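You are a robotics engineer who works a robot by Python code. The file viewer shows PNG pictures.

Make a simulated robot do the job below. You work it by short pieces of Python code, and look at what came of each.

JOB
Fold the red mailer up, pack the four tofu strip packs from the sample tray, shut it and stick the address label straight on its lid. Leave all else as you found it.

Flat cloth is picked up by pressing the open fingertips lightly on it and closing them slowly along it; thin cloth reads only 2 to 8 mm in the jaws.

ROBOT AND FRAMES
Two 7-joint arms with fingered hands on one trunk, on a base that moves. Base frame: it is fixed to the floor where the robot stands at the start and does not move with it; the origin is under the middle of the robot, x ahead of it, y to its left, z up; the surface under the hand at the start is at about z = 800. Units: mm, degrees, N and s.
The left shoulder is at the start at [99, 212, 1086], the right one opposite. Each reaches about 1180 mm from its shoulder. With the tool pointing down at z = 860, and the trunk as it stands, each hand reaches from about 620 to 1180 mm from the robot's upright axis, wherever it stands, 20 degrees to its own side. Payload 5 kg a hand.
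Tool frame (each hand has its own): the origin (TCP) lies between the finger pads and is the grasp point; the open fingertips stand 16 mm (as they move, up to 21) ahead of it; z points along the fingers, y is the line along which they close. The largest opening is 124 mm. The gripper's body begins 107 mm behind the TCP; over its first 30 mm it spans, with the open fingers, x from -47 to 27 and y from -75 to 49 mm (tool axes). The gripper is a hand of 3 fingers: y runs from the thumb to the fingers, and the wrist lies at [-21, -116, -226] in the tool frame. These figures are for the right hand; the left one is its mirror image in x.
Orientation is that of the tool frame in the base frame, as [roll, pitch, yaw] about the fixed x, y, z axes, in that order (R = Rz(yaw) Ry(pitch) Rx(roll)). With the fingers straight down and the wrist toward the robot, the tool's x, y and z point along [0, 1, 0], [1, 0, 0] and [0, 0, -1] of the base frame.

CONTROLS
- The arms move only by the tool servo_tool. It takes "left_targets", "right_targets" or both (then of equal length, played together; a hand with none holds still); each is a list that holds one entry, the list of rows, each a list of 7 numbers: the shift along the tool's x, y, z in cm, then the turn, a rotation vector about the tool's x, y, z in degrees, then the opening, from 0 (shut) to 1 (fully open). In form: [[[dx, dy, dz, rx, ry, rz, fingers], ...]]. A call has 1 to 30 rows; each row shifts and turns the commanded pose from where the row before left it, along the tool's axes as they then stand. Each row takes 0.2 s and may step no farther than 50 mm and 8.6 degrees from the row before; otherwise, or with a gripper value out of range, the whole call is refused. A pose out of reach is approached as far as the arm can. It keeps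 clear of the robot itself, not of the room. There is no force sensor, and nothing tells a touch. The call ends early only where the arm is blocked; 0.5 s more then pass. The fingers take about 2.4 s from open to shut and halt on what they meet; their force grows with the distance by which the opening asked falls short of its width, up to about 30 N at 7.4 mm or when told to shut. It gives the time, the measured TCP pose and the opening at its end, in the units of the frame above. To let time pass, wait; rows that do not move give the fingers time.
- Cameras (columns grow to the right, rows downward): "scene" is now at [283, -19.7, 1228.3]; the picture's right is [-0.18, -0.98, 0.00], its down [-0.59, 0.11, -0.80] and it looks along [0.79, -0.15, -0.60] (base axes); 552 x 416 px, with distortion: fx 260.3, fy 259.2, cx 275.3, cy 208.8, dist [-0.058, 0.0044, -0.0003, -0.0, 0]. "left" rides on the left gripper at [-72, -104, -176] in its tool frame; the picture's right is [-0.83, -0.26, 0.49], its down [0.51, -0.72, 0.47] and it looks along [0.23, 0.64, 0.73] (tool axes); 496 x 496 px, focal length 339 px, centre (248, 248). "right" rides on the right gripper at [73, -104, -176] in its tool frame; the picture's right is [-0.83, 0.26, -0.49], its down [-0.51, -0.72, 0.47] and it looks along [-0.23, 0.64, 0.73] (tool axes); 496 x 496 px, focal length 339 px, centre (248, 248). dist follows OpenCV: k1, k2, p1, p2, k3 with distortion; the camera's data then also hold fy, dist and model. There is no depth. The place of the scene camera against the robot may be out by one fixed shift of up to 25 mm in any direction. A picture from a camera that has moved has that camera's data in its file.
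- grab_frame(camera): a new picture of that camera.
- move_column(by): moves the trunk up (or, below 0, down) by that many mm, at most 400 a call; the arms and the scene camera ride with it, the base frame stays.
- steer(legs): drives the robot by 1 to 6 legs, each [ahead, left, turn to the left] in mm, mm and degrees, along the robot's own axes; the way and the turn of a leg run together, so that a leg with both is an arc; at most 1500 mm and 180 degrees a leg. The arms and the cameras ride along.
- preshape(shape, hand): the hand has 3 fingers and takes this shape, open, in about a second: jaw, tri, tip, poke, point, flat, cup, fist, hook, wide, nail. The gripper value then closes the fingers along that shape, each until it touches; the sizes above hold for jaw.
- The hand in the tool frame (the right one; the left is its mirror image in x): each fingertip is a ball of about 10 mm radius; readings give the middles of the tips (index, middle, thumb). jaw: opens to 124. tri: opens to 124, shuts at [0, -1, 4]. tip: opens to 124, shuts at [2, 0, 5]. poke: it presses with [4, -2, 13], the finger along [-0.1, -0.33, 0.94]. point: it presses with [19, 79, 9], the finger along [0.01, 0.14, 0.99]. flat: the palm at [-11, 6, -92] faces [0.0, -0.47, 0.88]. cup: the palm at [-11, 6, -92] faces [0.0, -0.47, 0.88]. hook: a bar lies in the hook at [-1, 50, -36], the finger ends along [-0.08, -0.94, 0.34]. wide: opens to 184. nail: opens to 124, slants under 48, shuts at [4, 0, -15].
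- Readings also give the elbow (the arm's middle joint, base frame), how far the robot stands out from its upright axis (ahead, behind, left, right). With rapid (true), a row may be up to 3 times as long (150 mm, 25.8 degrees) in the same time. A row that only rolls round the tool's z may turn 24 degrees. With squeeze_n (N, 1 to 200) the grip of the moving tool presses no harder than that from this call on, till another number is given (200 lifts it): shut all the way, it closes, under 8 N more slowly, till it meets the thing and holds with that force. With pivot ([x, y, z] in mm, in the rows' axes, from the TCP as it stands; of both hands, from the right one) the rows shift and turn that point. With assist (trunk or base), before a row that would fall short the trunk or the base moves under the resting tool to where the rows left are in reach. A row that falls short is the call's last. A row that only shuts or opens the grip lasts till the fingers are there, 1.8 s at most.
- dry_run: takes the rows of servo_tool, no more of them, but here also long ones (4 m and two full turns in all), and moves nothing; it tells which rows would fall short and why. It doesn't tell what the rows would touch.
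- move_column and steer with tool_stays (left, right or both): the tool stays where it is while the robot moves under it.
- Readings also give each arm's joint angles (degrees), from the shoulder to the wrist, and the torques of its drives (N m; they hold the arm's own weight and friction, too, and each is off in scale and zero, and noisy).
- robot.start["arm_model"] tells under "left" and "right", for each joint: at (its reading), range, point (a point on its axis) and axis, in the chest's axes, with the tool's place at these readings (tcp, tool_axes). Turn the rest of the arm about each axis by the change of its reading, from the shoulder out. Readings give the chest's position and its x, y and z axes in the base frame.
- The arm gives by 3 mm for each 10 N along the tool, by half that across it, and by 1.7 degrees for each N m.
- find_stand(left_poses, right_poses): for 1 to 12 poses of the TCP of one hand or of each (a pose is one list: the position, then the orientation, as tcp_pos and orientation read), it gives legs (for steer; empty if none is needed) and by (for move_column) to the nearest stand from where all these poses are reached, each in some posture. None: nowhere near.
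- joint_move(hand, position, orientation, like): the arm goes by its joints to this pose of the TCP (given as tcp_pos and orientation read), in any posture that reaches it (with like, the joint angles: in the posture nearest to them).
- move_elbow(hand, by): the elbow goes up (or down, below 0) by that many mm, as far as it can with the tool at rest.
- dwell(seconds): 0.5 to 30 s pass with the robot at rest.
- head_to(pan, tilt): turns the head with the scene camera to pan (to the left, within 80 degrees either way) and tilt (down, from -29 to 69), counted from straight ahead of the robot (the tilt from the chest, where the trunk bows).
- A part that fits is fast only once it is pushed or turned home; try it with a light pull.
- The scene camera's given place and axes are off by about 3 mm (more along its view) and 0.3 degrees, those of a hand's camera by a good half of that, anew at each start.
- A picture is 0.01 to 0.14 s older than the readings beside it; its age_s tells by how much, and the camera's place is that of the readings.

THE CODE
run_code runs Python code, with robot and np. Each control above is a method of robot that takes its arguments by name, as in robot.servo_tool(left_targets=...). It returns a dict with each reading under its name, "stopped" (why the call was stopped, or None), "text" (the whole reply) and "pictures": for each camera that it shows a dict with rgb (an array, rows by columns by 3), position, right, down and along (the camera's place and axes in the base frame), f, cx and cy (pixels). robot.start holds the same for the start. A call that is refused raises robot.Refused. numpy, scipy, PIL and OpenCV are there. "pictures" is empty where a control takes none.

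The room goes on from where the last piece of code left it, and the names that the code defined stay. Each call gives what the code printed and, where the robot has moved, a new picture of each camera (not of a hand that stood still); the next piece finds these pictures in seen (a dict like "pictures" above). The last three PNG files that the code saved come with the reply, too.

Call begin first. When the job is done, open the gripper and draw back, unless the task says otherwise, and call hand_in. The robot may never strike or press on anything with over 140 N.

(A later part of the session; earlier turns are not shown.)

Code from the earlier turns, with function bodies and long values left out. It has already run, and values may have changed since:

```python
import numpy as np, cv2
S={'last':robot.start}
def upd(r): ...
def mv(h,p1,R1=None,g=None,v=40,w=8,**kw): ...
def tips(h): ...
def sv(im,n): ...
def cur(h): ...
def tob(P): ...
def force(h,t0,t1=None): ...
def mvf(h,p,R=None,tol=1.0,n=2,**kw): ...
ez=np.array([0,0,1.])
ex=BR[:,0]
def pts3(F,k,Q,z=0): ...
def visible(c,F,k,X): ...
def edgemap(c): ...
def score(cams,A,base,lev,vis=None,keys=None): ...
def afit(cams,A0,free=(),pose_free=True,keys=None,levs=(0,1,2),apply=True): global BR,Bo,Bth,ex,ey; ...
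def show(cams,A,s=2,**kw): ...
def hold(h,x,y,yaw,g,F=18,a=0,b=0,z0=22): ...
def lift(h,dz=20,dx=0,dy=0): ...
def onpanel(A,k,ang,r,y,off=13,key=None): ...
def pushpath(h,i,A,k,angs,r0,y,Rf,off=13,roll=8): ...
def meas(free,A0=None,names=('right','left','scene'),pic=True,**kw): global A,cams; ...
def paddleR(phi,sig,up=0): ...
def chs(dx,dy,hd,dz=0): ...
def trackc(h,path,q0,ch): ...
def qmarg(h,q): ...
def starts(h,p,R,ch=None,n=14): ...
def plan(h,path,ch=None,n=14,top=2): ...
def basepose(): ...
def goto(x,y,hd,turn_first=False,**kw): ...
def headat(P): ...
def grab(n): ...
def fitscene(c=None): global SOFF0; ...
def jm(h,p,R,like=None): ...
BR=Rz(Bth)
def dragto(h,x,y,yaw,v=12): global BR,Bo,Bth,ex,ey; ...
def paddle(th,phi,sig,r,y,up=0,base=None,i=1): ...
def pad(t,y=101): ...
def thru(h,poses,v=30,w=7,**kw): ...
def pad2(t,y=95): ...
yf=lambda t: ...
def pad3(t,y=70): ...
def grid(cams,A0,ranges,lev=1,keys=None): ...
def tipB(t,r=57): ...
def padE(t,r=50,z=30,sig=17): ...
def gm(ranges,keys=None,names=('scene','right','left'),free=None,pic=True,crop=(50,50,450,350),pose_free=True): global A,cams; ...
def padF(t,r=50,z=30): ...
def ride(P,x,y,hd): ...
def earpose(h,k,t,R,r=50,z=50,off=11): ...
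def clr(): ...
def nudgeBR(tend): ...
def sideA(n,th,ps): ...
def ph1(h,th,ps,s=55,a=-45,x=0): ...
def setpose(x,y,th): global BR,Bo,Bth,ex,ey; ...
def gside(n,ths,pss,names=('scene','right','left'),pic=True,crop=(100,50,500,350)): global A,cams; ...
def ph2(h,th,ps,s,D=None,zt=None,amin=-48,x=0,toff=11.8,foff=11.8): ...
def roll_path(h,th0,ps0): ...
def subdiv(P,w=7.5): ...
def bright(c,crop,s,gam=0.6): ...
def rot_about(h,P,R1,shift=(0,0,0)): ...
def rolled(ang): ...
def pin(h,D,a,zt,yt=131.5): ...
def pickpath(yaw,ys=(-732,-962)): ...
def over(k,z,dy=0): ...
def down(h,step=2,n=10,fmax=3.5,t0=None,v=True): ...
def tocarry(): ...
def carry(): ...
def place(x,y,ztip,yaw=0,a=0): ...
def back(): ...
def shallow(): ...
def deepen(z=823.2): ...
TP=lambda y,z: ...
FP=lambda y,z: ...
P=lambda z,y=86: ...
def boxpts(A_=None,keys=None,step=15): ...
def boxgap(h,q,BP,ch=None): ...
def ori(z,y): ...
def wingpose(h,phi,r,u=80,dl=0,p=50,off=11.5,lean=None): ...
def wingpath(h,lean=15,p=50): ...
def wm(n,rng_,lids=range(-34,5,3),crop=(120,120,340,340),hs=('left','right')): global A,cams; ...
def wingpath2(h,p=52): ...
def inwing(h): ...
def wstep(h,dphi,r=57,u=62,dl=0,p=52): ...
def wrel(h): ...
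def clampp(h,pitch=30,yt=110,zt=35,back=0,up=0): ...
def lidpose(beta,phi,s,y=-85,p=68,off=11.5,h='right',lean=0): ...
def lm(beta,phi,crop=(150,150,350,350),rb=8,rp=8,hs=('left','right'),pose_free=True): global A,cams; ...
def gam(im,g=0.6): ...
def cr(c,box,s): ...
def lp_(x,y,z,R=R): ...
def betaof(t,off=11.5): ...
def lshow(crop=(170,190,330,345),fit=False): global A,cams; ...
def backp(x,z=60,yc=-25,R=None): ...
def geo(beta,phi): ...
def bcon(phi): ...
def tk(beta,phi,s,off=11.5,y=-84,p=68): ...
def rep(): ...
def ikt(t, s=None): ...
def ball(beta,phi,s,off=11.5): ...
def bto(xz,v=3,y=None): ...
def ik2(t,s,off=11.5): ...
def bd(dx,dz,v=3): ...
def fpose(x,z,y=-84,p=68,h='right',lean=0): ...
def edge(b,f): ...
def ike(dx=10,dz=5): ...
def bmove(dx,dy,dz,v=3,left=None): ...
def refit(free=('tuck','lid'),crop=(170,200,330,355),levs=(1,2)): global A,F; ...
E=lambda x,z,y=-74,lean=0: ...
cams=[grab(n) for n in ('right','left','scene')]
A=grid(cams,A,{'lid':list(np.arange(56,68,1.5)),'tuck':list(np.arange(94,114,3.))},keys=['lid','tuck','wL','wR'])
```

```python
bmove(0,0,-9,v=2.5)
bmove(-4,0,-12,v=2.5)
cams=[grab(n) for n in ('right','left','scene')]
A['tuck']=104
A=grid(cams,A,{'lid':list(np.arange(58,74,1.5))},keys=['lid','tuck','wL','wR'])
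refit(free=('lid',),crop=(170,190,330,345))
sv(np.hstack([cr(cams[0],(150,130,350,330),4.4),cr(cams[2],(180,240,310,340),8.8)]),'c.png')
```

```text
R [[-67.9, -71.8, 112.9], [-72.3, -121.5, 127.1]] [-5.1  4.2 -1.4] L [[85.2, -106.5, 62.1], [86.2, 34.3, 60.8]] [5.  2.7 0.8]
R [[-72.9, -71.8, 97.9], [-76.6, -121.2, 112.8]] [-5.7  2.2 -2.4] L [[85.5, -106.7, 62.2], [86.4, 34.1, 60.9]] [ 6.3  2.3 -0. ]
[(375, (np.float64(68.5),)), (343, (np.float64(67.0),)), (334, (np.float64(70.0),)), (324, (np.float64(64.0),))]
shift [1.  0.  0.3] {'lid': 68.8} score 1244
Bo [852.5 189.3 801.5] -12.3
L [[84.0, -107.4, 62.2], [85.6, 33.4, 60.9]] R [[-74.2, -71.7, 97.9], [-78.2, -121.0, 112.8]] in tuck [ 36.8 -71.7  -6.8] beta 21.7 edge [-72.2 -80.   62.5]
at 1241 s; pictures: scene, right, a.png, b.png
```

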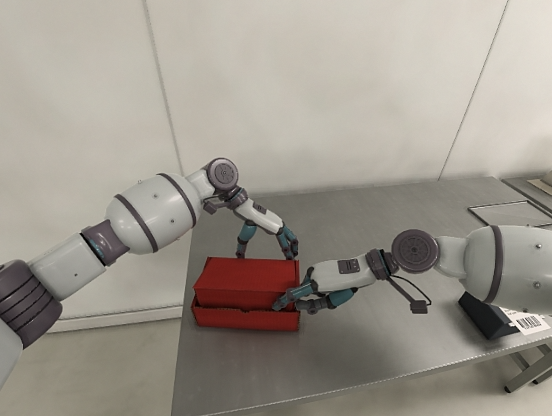

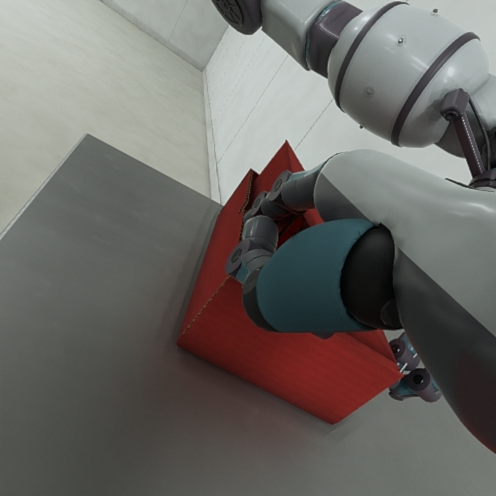

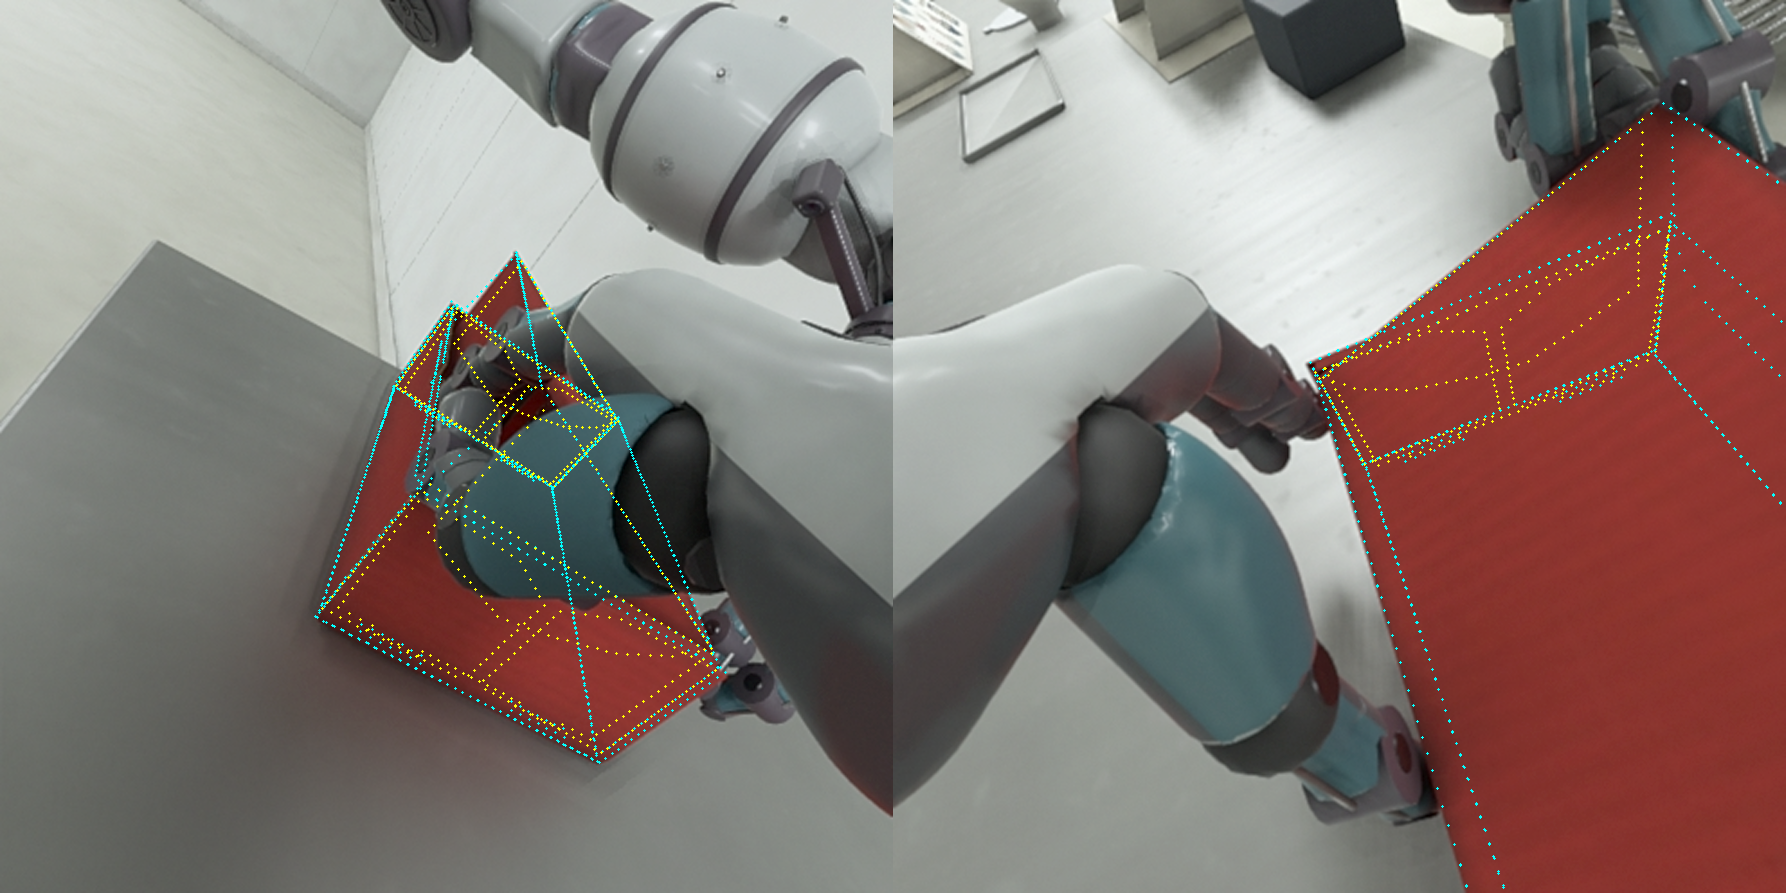

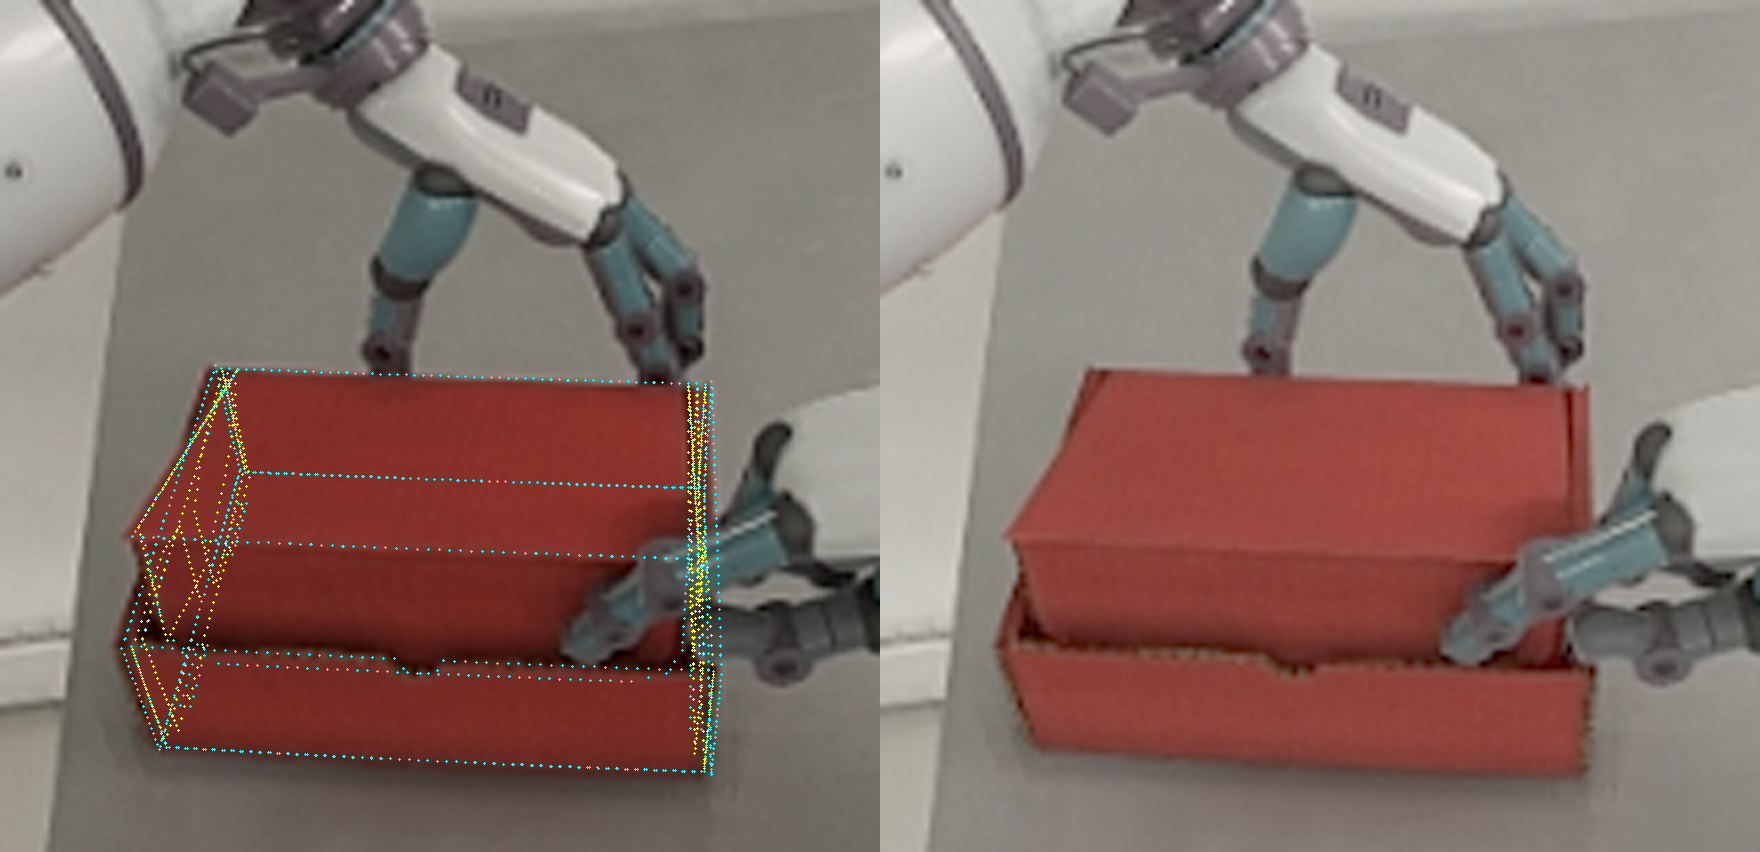

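```python
bmove(-28,0,0,v=4)
mv('left',cur('left')[0]+ex*22+ez*5,v=6)
thru('right',[E(-105,140),E(-80,175),E(-45,165,-78)],v=15)
cams=[grab(n) for n in ('right','left','scene')]
A['tuck']=101
A=grid(cams,A,{'lid':list(np.arange(58,74,1.5))},keys=['lid','tuck','wL','wR'])
refit(free=('lid','B'),crop=(170,190,330,345))
sv(np.hstack([cr(c,(0,0,496,496),1.8) for c in cams[:2]]),'c.png')
```

```text
R [[-97.6, -71.8, 95.5], [-103.0, -120.7, 111.2]] [ 0.3 -1.3  0.7] L [[83.9, -105.5, 61.5], [84.6, 32.2, 62.1]] [-0.   1.3  1. ]
[(341, (np.float64(70.0),)), (318, (np.float64(71.5),)), (314, (np.float64(68.5),)), (306, (np.float64(67.0),))]
shift [-3.8  1.  -0.6] {'lid': 69.1, 'B': 90.1} score 1353
Bo [848.8 190.4 801.5] -13.0
L [[110.5, -103.9, 65.7], [111.1, 39.4, 65.7]] R [[-39.2, -75.5, 163.6], [-43.4, -124.5, 179.3]] in tuck [-36.1 -75.5  19.2] beta 20.8 edge [-76.4 -80.   60.7]
at 1249 s; pictures: scene, right, left, a.png, b.png, c.png
```

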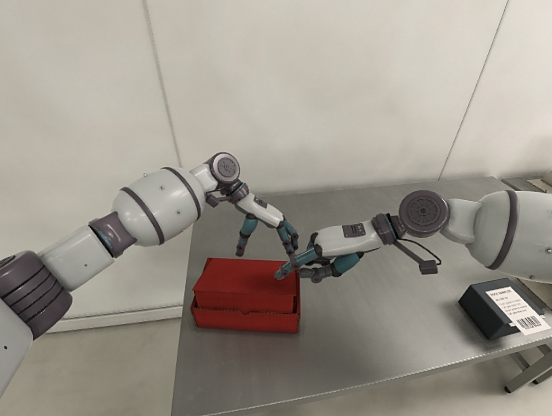

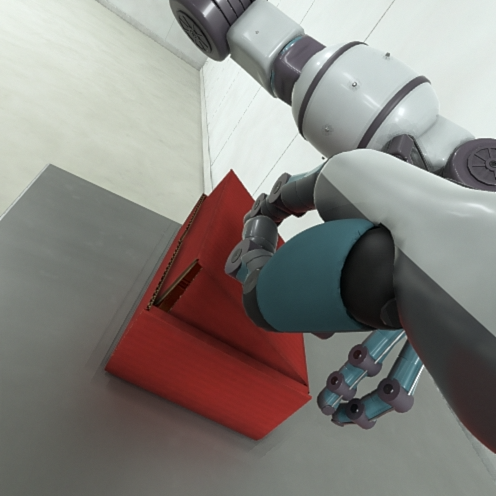

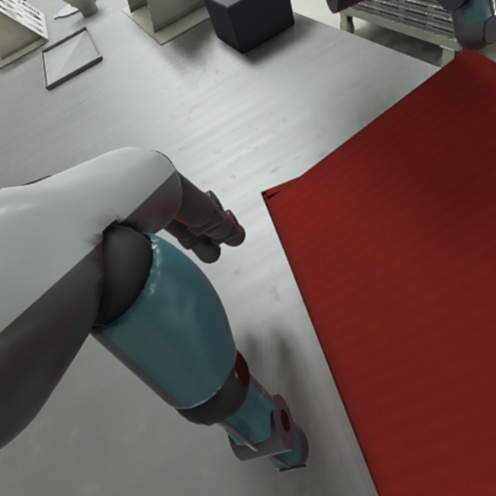

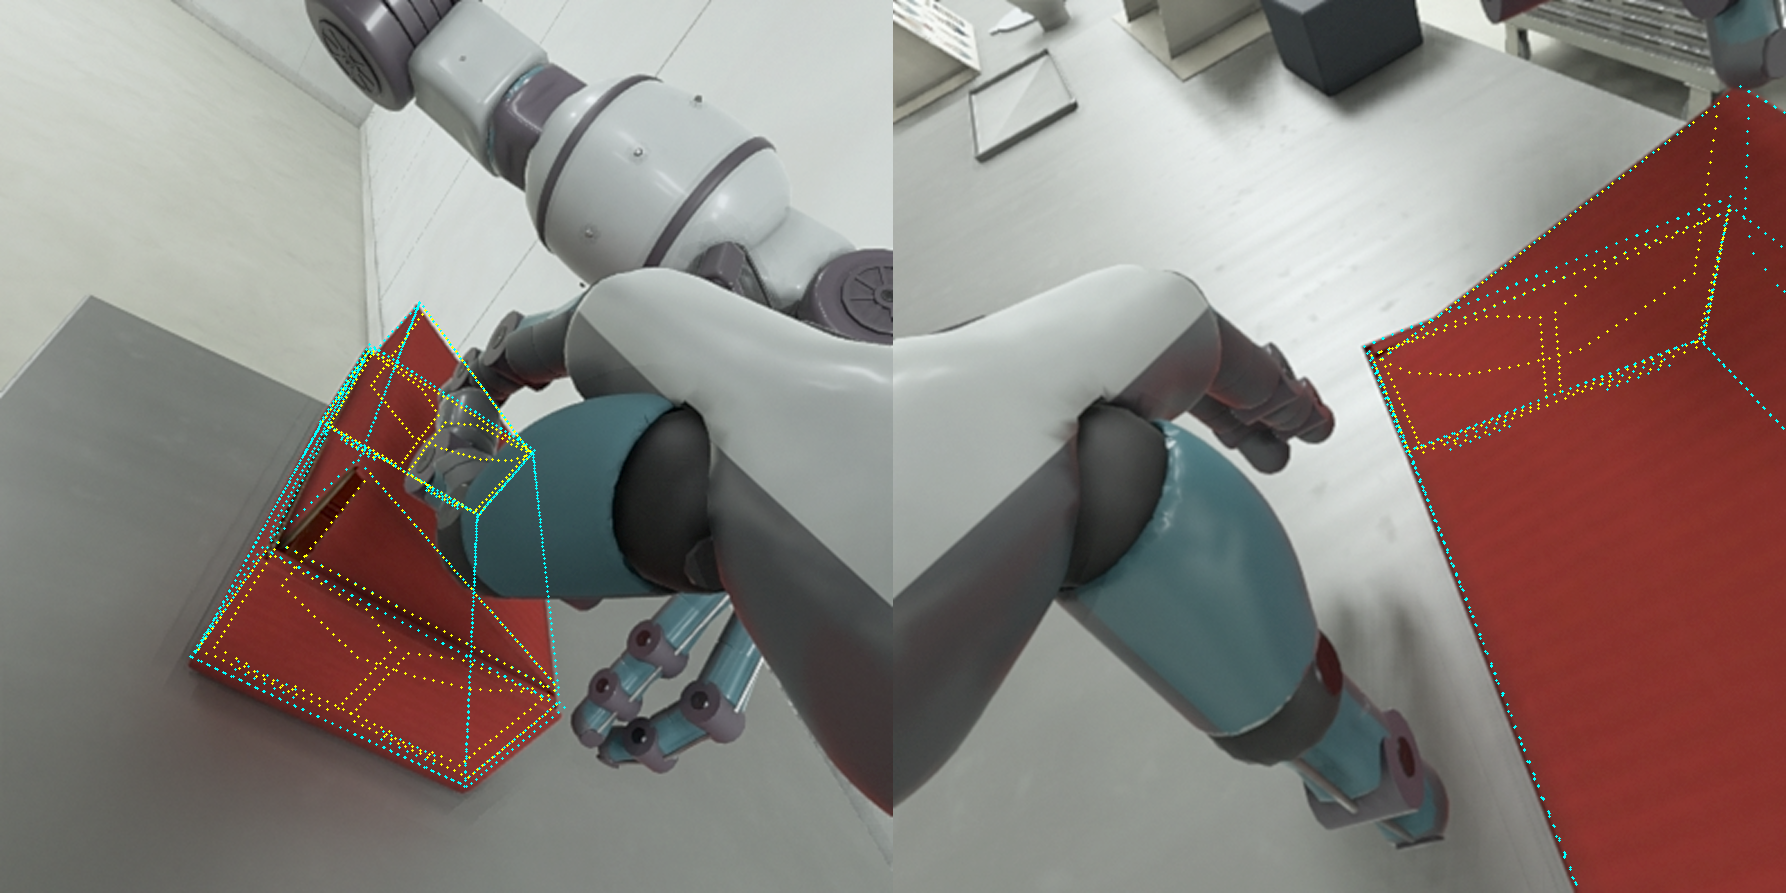

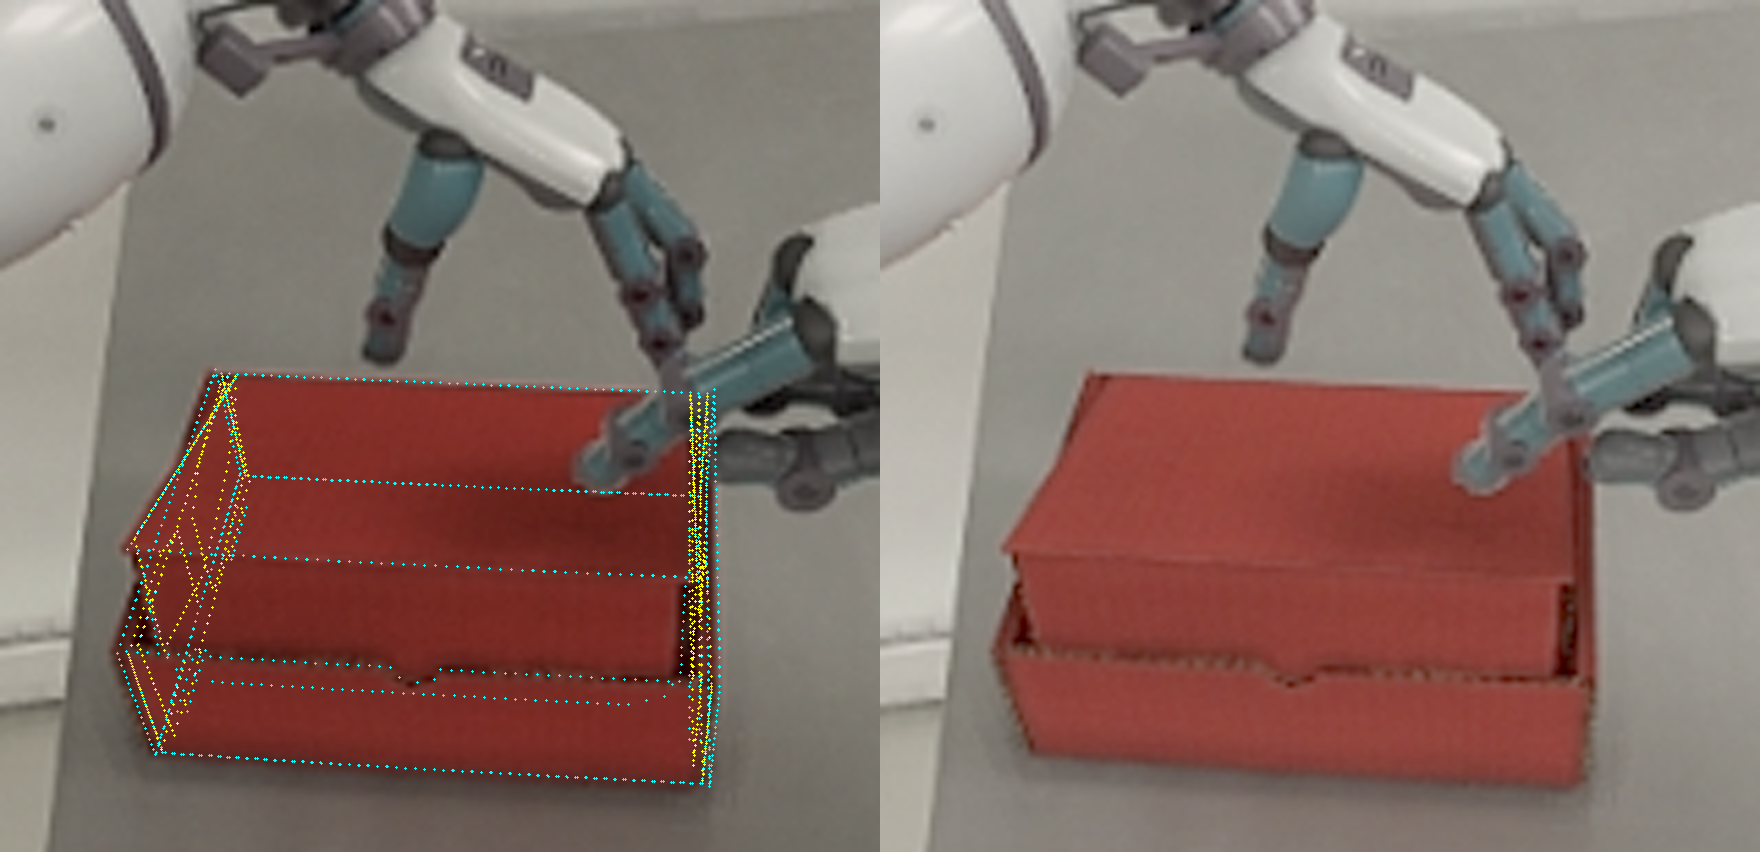

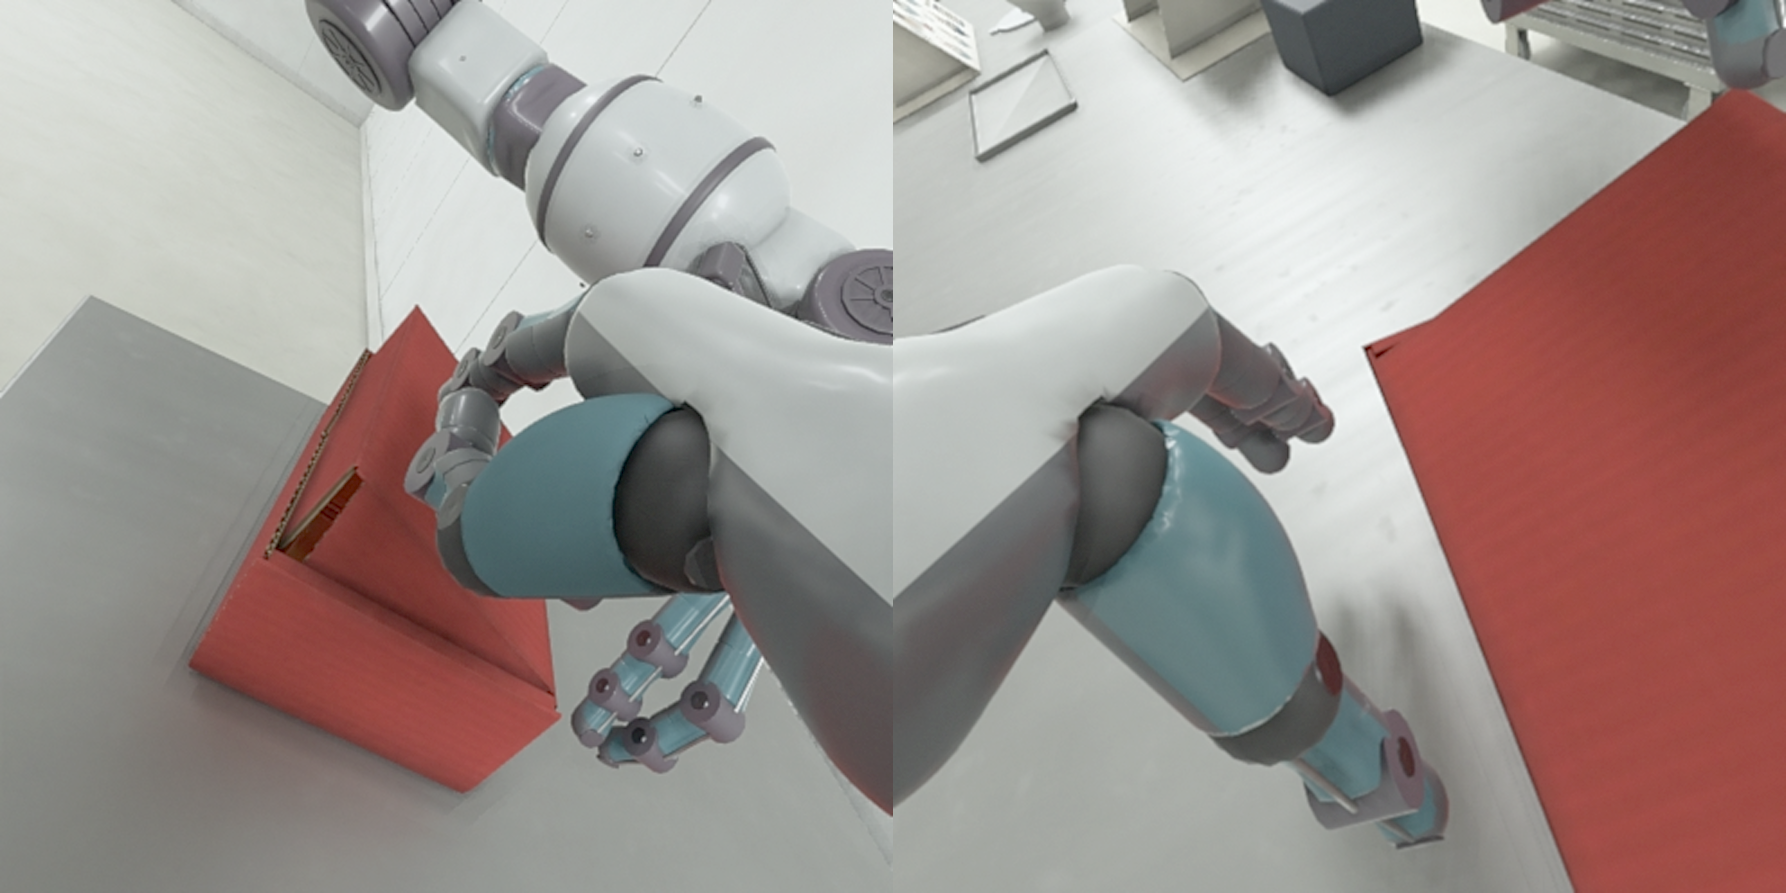

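```python
mv('right',*E(-38,140,-78),v=6)
tR=np.array(S['last']['right_joint torques'])
for x,z in ((-42,120),(-45,104),(-46,96),(-46,91),(-46,88)):
    mv('right',*E(x,z,-78),v=4)
    f=force('right',tR); print(tob(tips('right'))[[0,2]].round(1).tolist(),np.round(betaof(tob(tips('right')[0]),10.5),1),(f@BR).round(1))
    if f[2]>10: break
A.update(lid=89,tuck=91)
lshow(crop=(170,190,330,345))
```

```text
[[-42.2, -74.8, 121.7], [-45.9, -124.5, 135.5]] [ 14.8 127.6] [ 1.  -1.6  1.8]
[[-46.1, -77.1, 105.4], [-49.7, -125.3, 120.7]] [  7.3 126.9] [ 0.5 -2.4  5. ]
[[-47.1, -74.8, 99.9], [-50.8, -125.1, 114.6]] [  4.8 126.8] [ 0.5 -2.8  5.7]
[[-47.1, -76.2, 93.1], [-50.9, -126.2, 107.7]] [  1.6 125.9] [-0.1 -1.8  4.3]
[[-46.5, -75.8, 89.2], [-50.2, -125.7, 103.9]] [ -0.2 124.9] [-0.2 -1.5  4. ]
at 1259 s; pictures: scene, right, a.png, b.png, c.png
```

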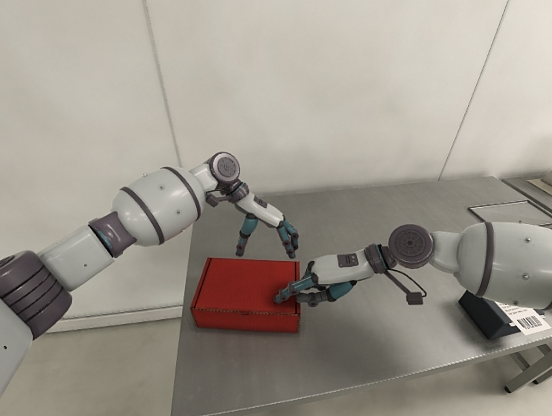

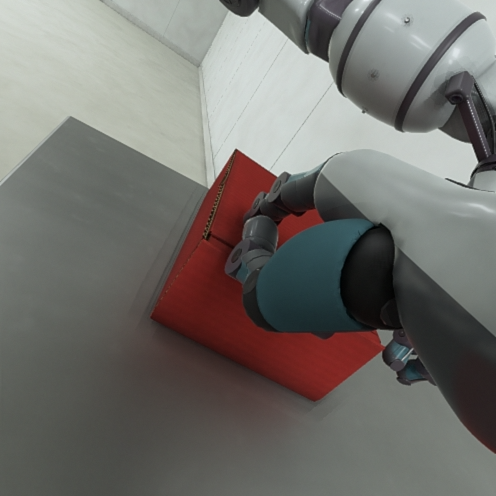

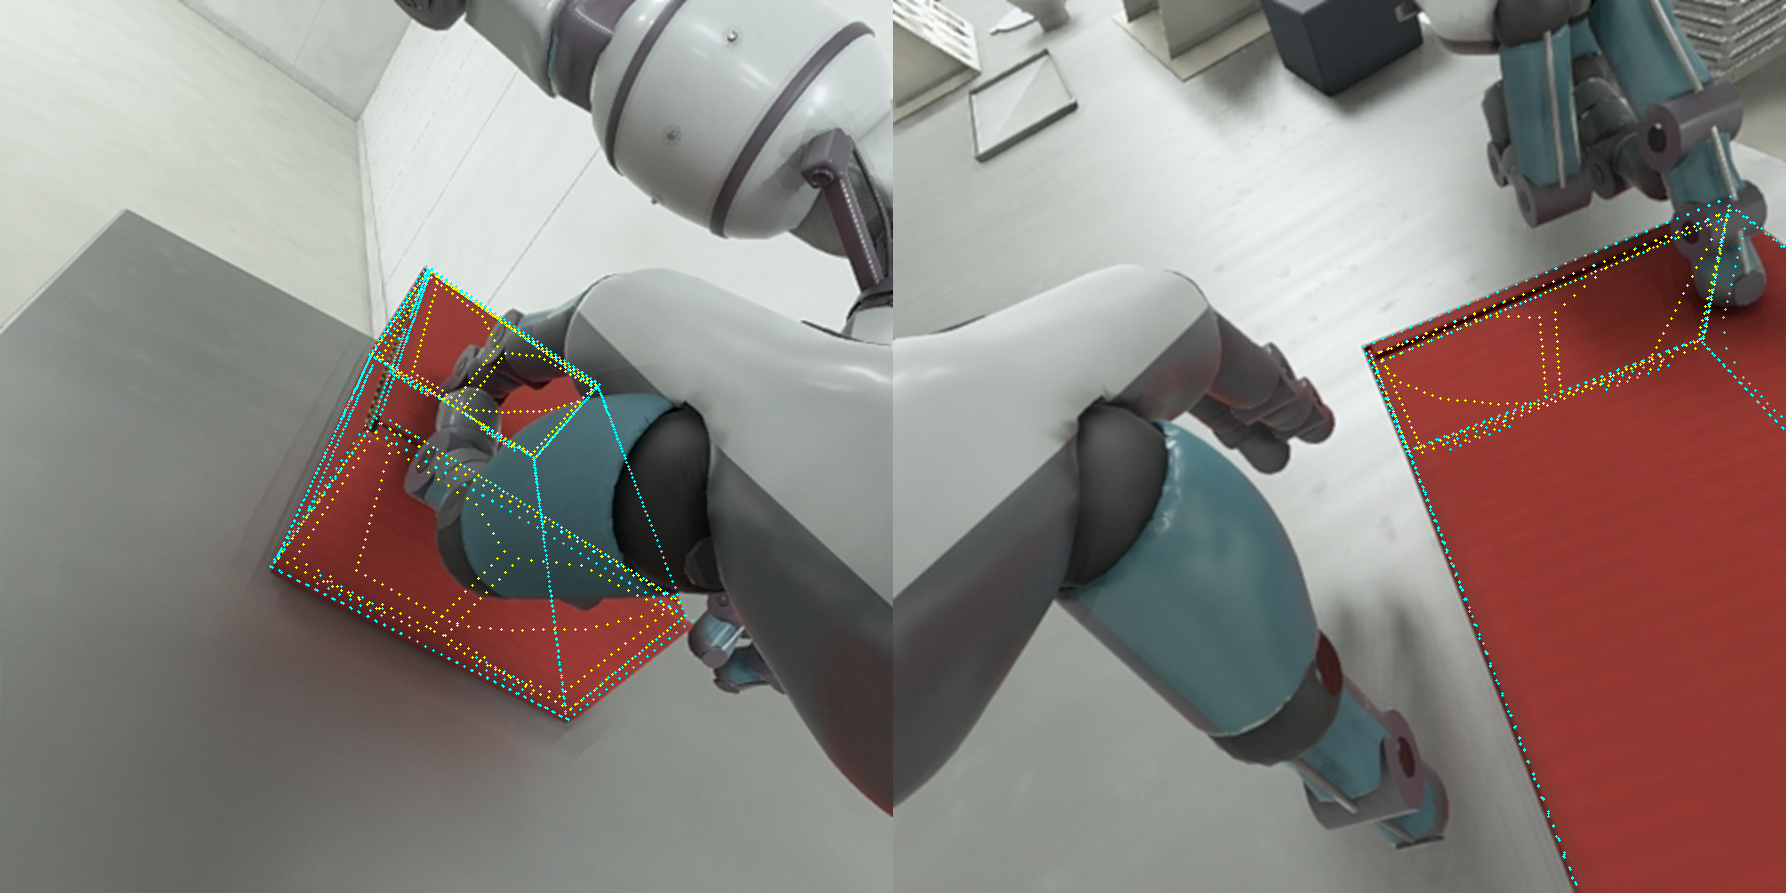

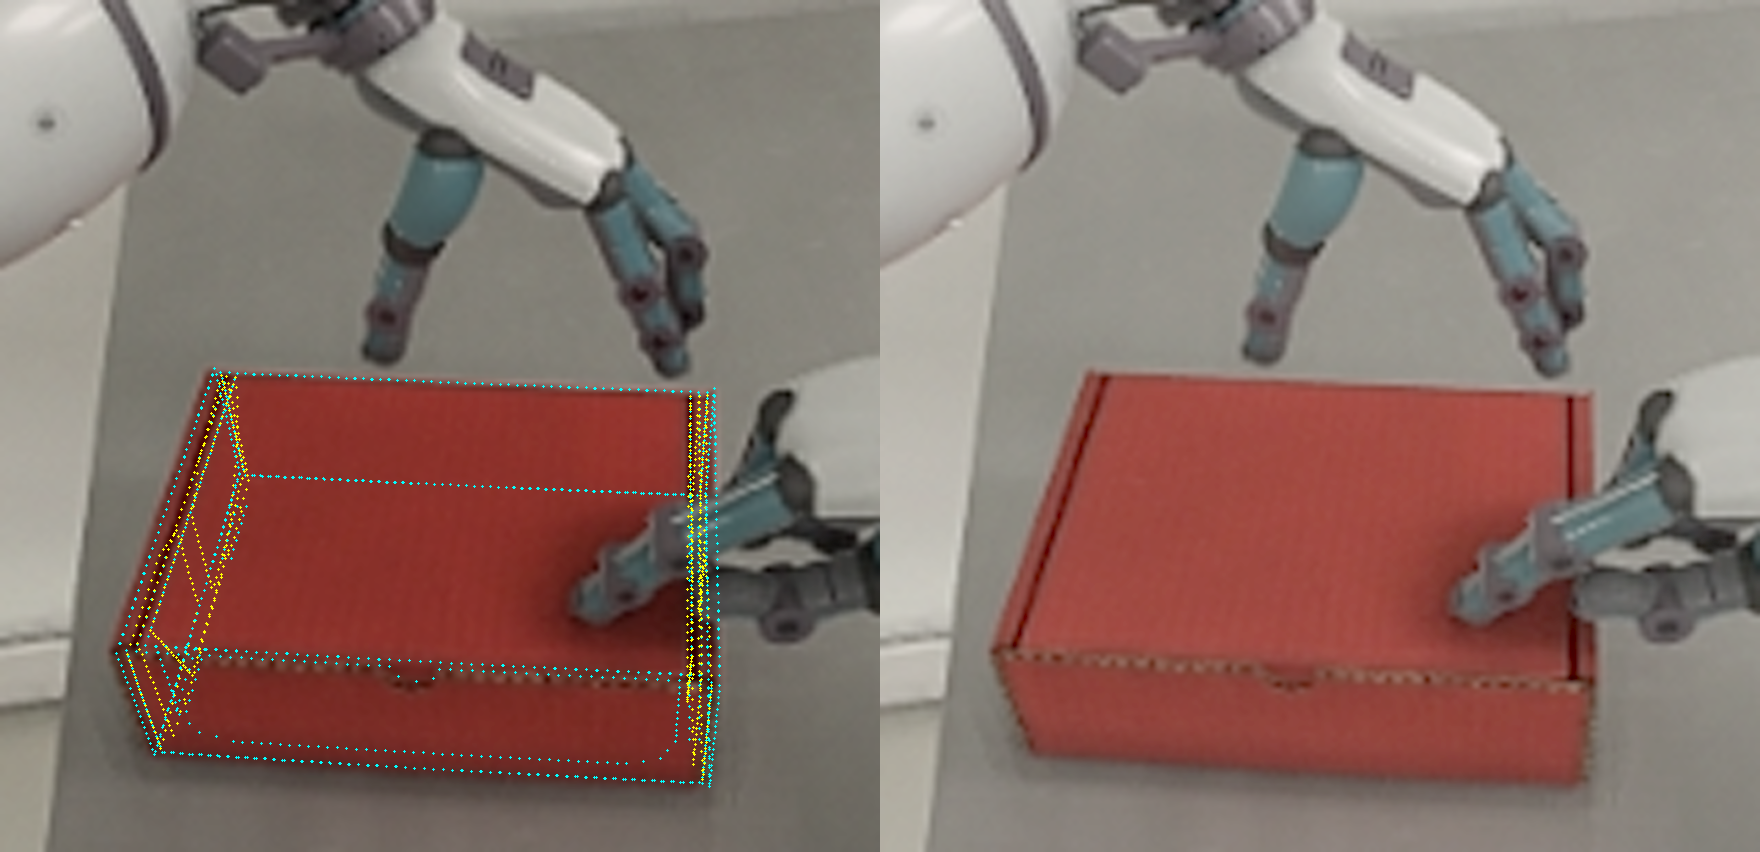

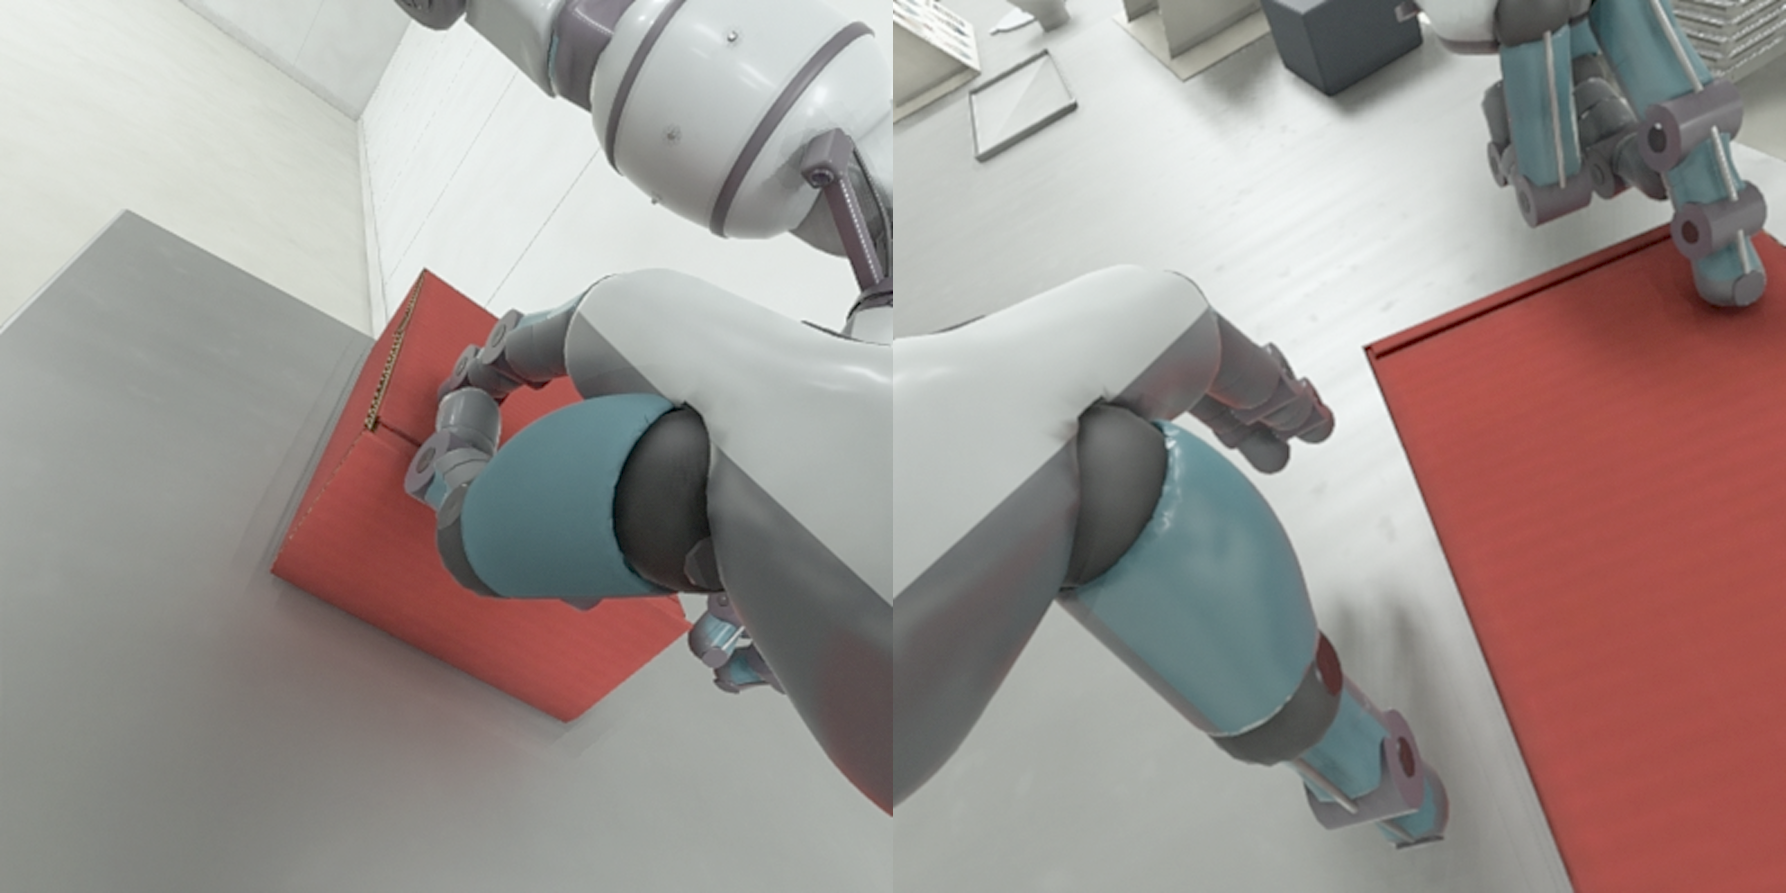

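```python
for z in (86,84.5,83):
    mv('right',*E(-46,z,-78),v=2)
    f=force('right',tR); print(tob(tips('right'))[[0,2]].round(1).tolist(),np.round(betaof(tob(tips('right')[0]),10.5),1),(f@BR).round(1))
    if f[2]>8: break
upd(robot.dwell(seconds=15))
thru('right',[E(-46,95,-78),E(-50,130,-90)],v=5); mv('right',*E(-70,150,-150),v=15)
upd(robot.dwell(seconds=3))
cams=[grab(n) for n in ('right','left','scene')]
A=grid(cams,A,{'lid':list(np.arange(78,93,1.))},keys=['lid','wL','wR'])
refit(free=('lid',),crop=(170,190,330,345))
sv(np.hstack([cr(c,(0,0,496,496),1.8) for c in cams[:2]]),'c.png')
```

```text
[[-44.4, -74.6, 88.1], [-49.4, -124.9, 102.7]] [ -0.6 122.8] [ 0.4 -1.7  3. ]
[[-46.4, -75.0, 85.9], [-49.9, -125.5, 100.9]] [ -1.7 124.6] [ 0.1 -1.7  3.9]
[[-46.4, -74.8, 84.2], [-49.9, -125.3, 99.2]] [ -2.5 124.5] [ 0.3 -0.8  2.5]
[(314, (np.float64(90.0),)), (313, (np.float64(89.0),)), (310, (np.float64(91.0),)), (309, (np.float64(88.0),))]
shift [ 0.7 -0.4  0. ] {'lid': 91.0} score 1497
Bo [849.4 190.  801.5] -13.0
L [[109.5, -103.8, 65.9], [110.3, 39.5, 65.7]] R [[-70.6, -148.6, 150.1], [-74.5, -197.1, 165.3]] in tuck [ -74.9 -148.6    6.1] beta -1.1 edge [-71.4 -80.    3.5]
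at 1287 s; pictures: scene, right, a.png, b.png, c.png
```

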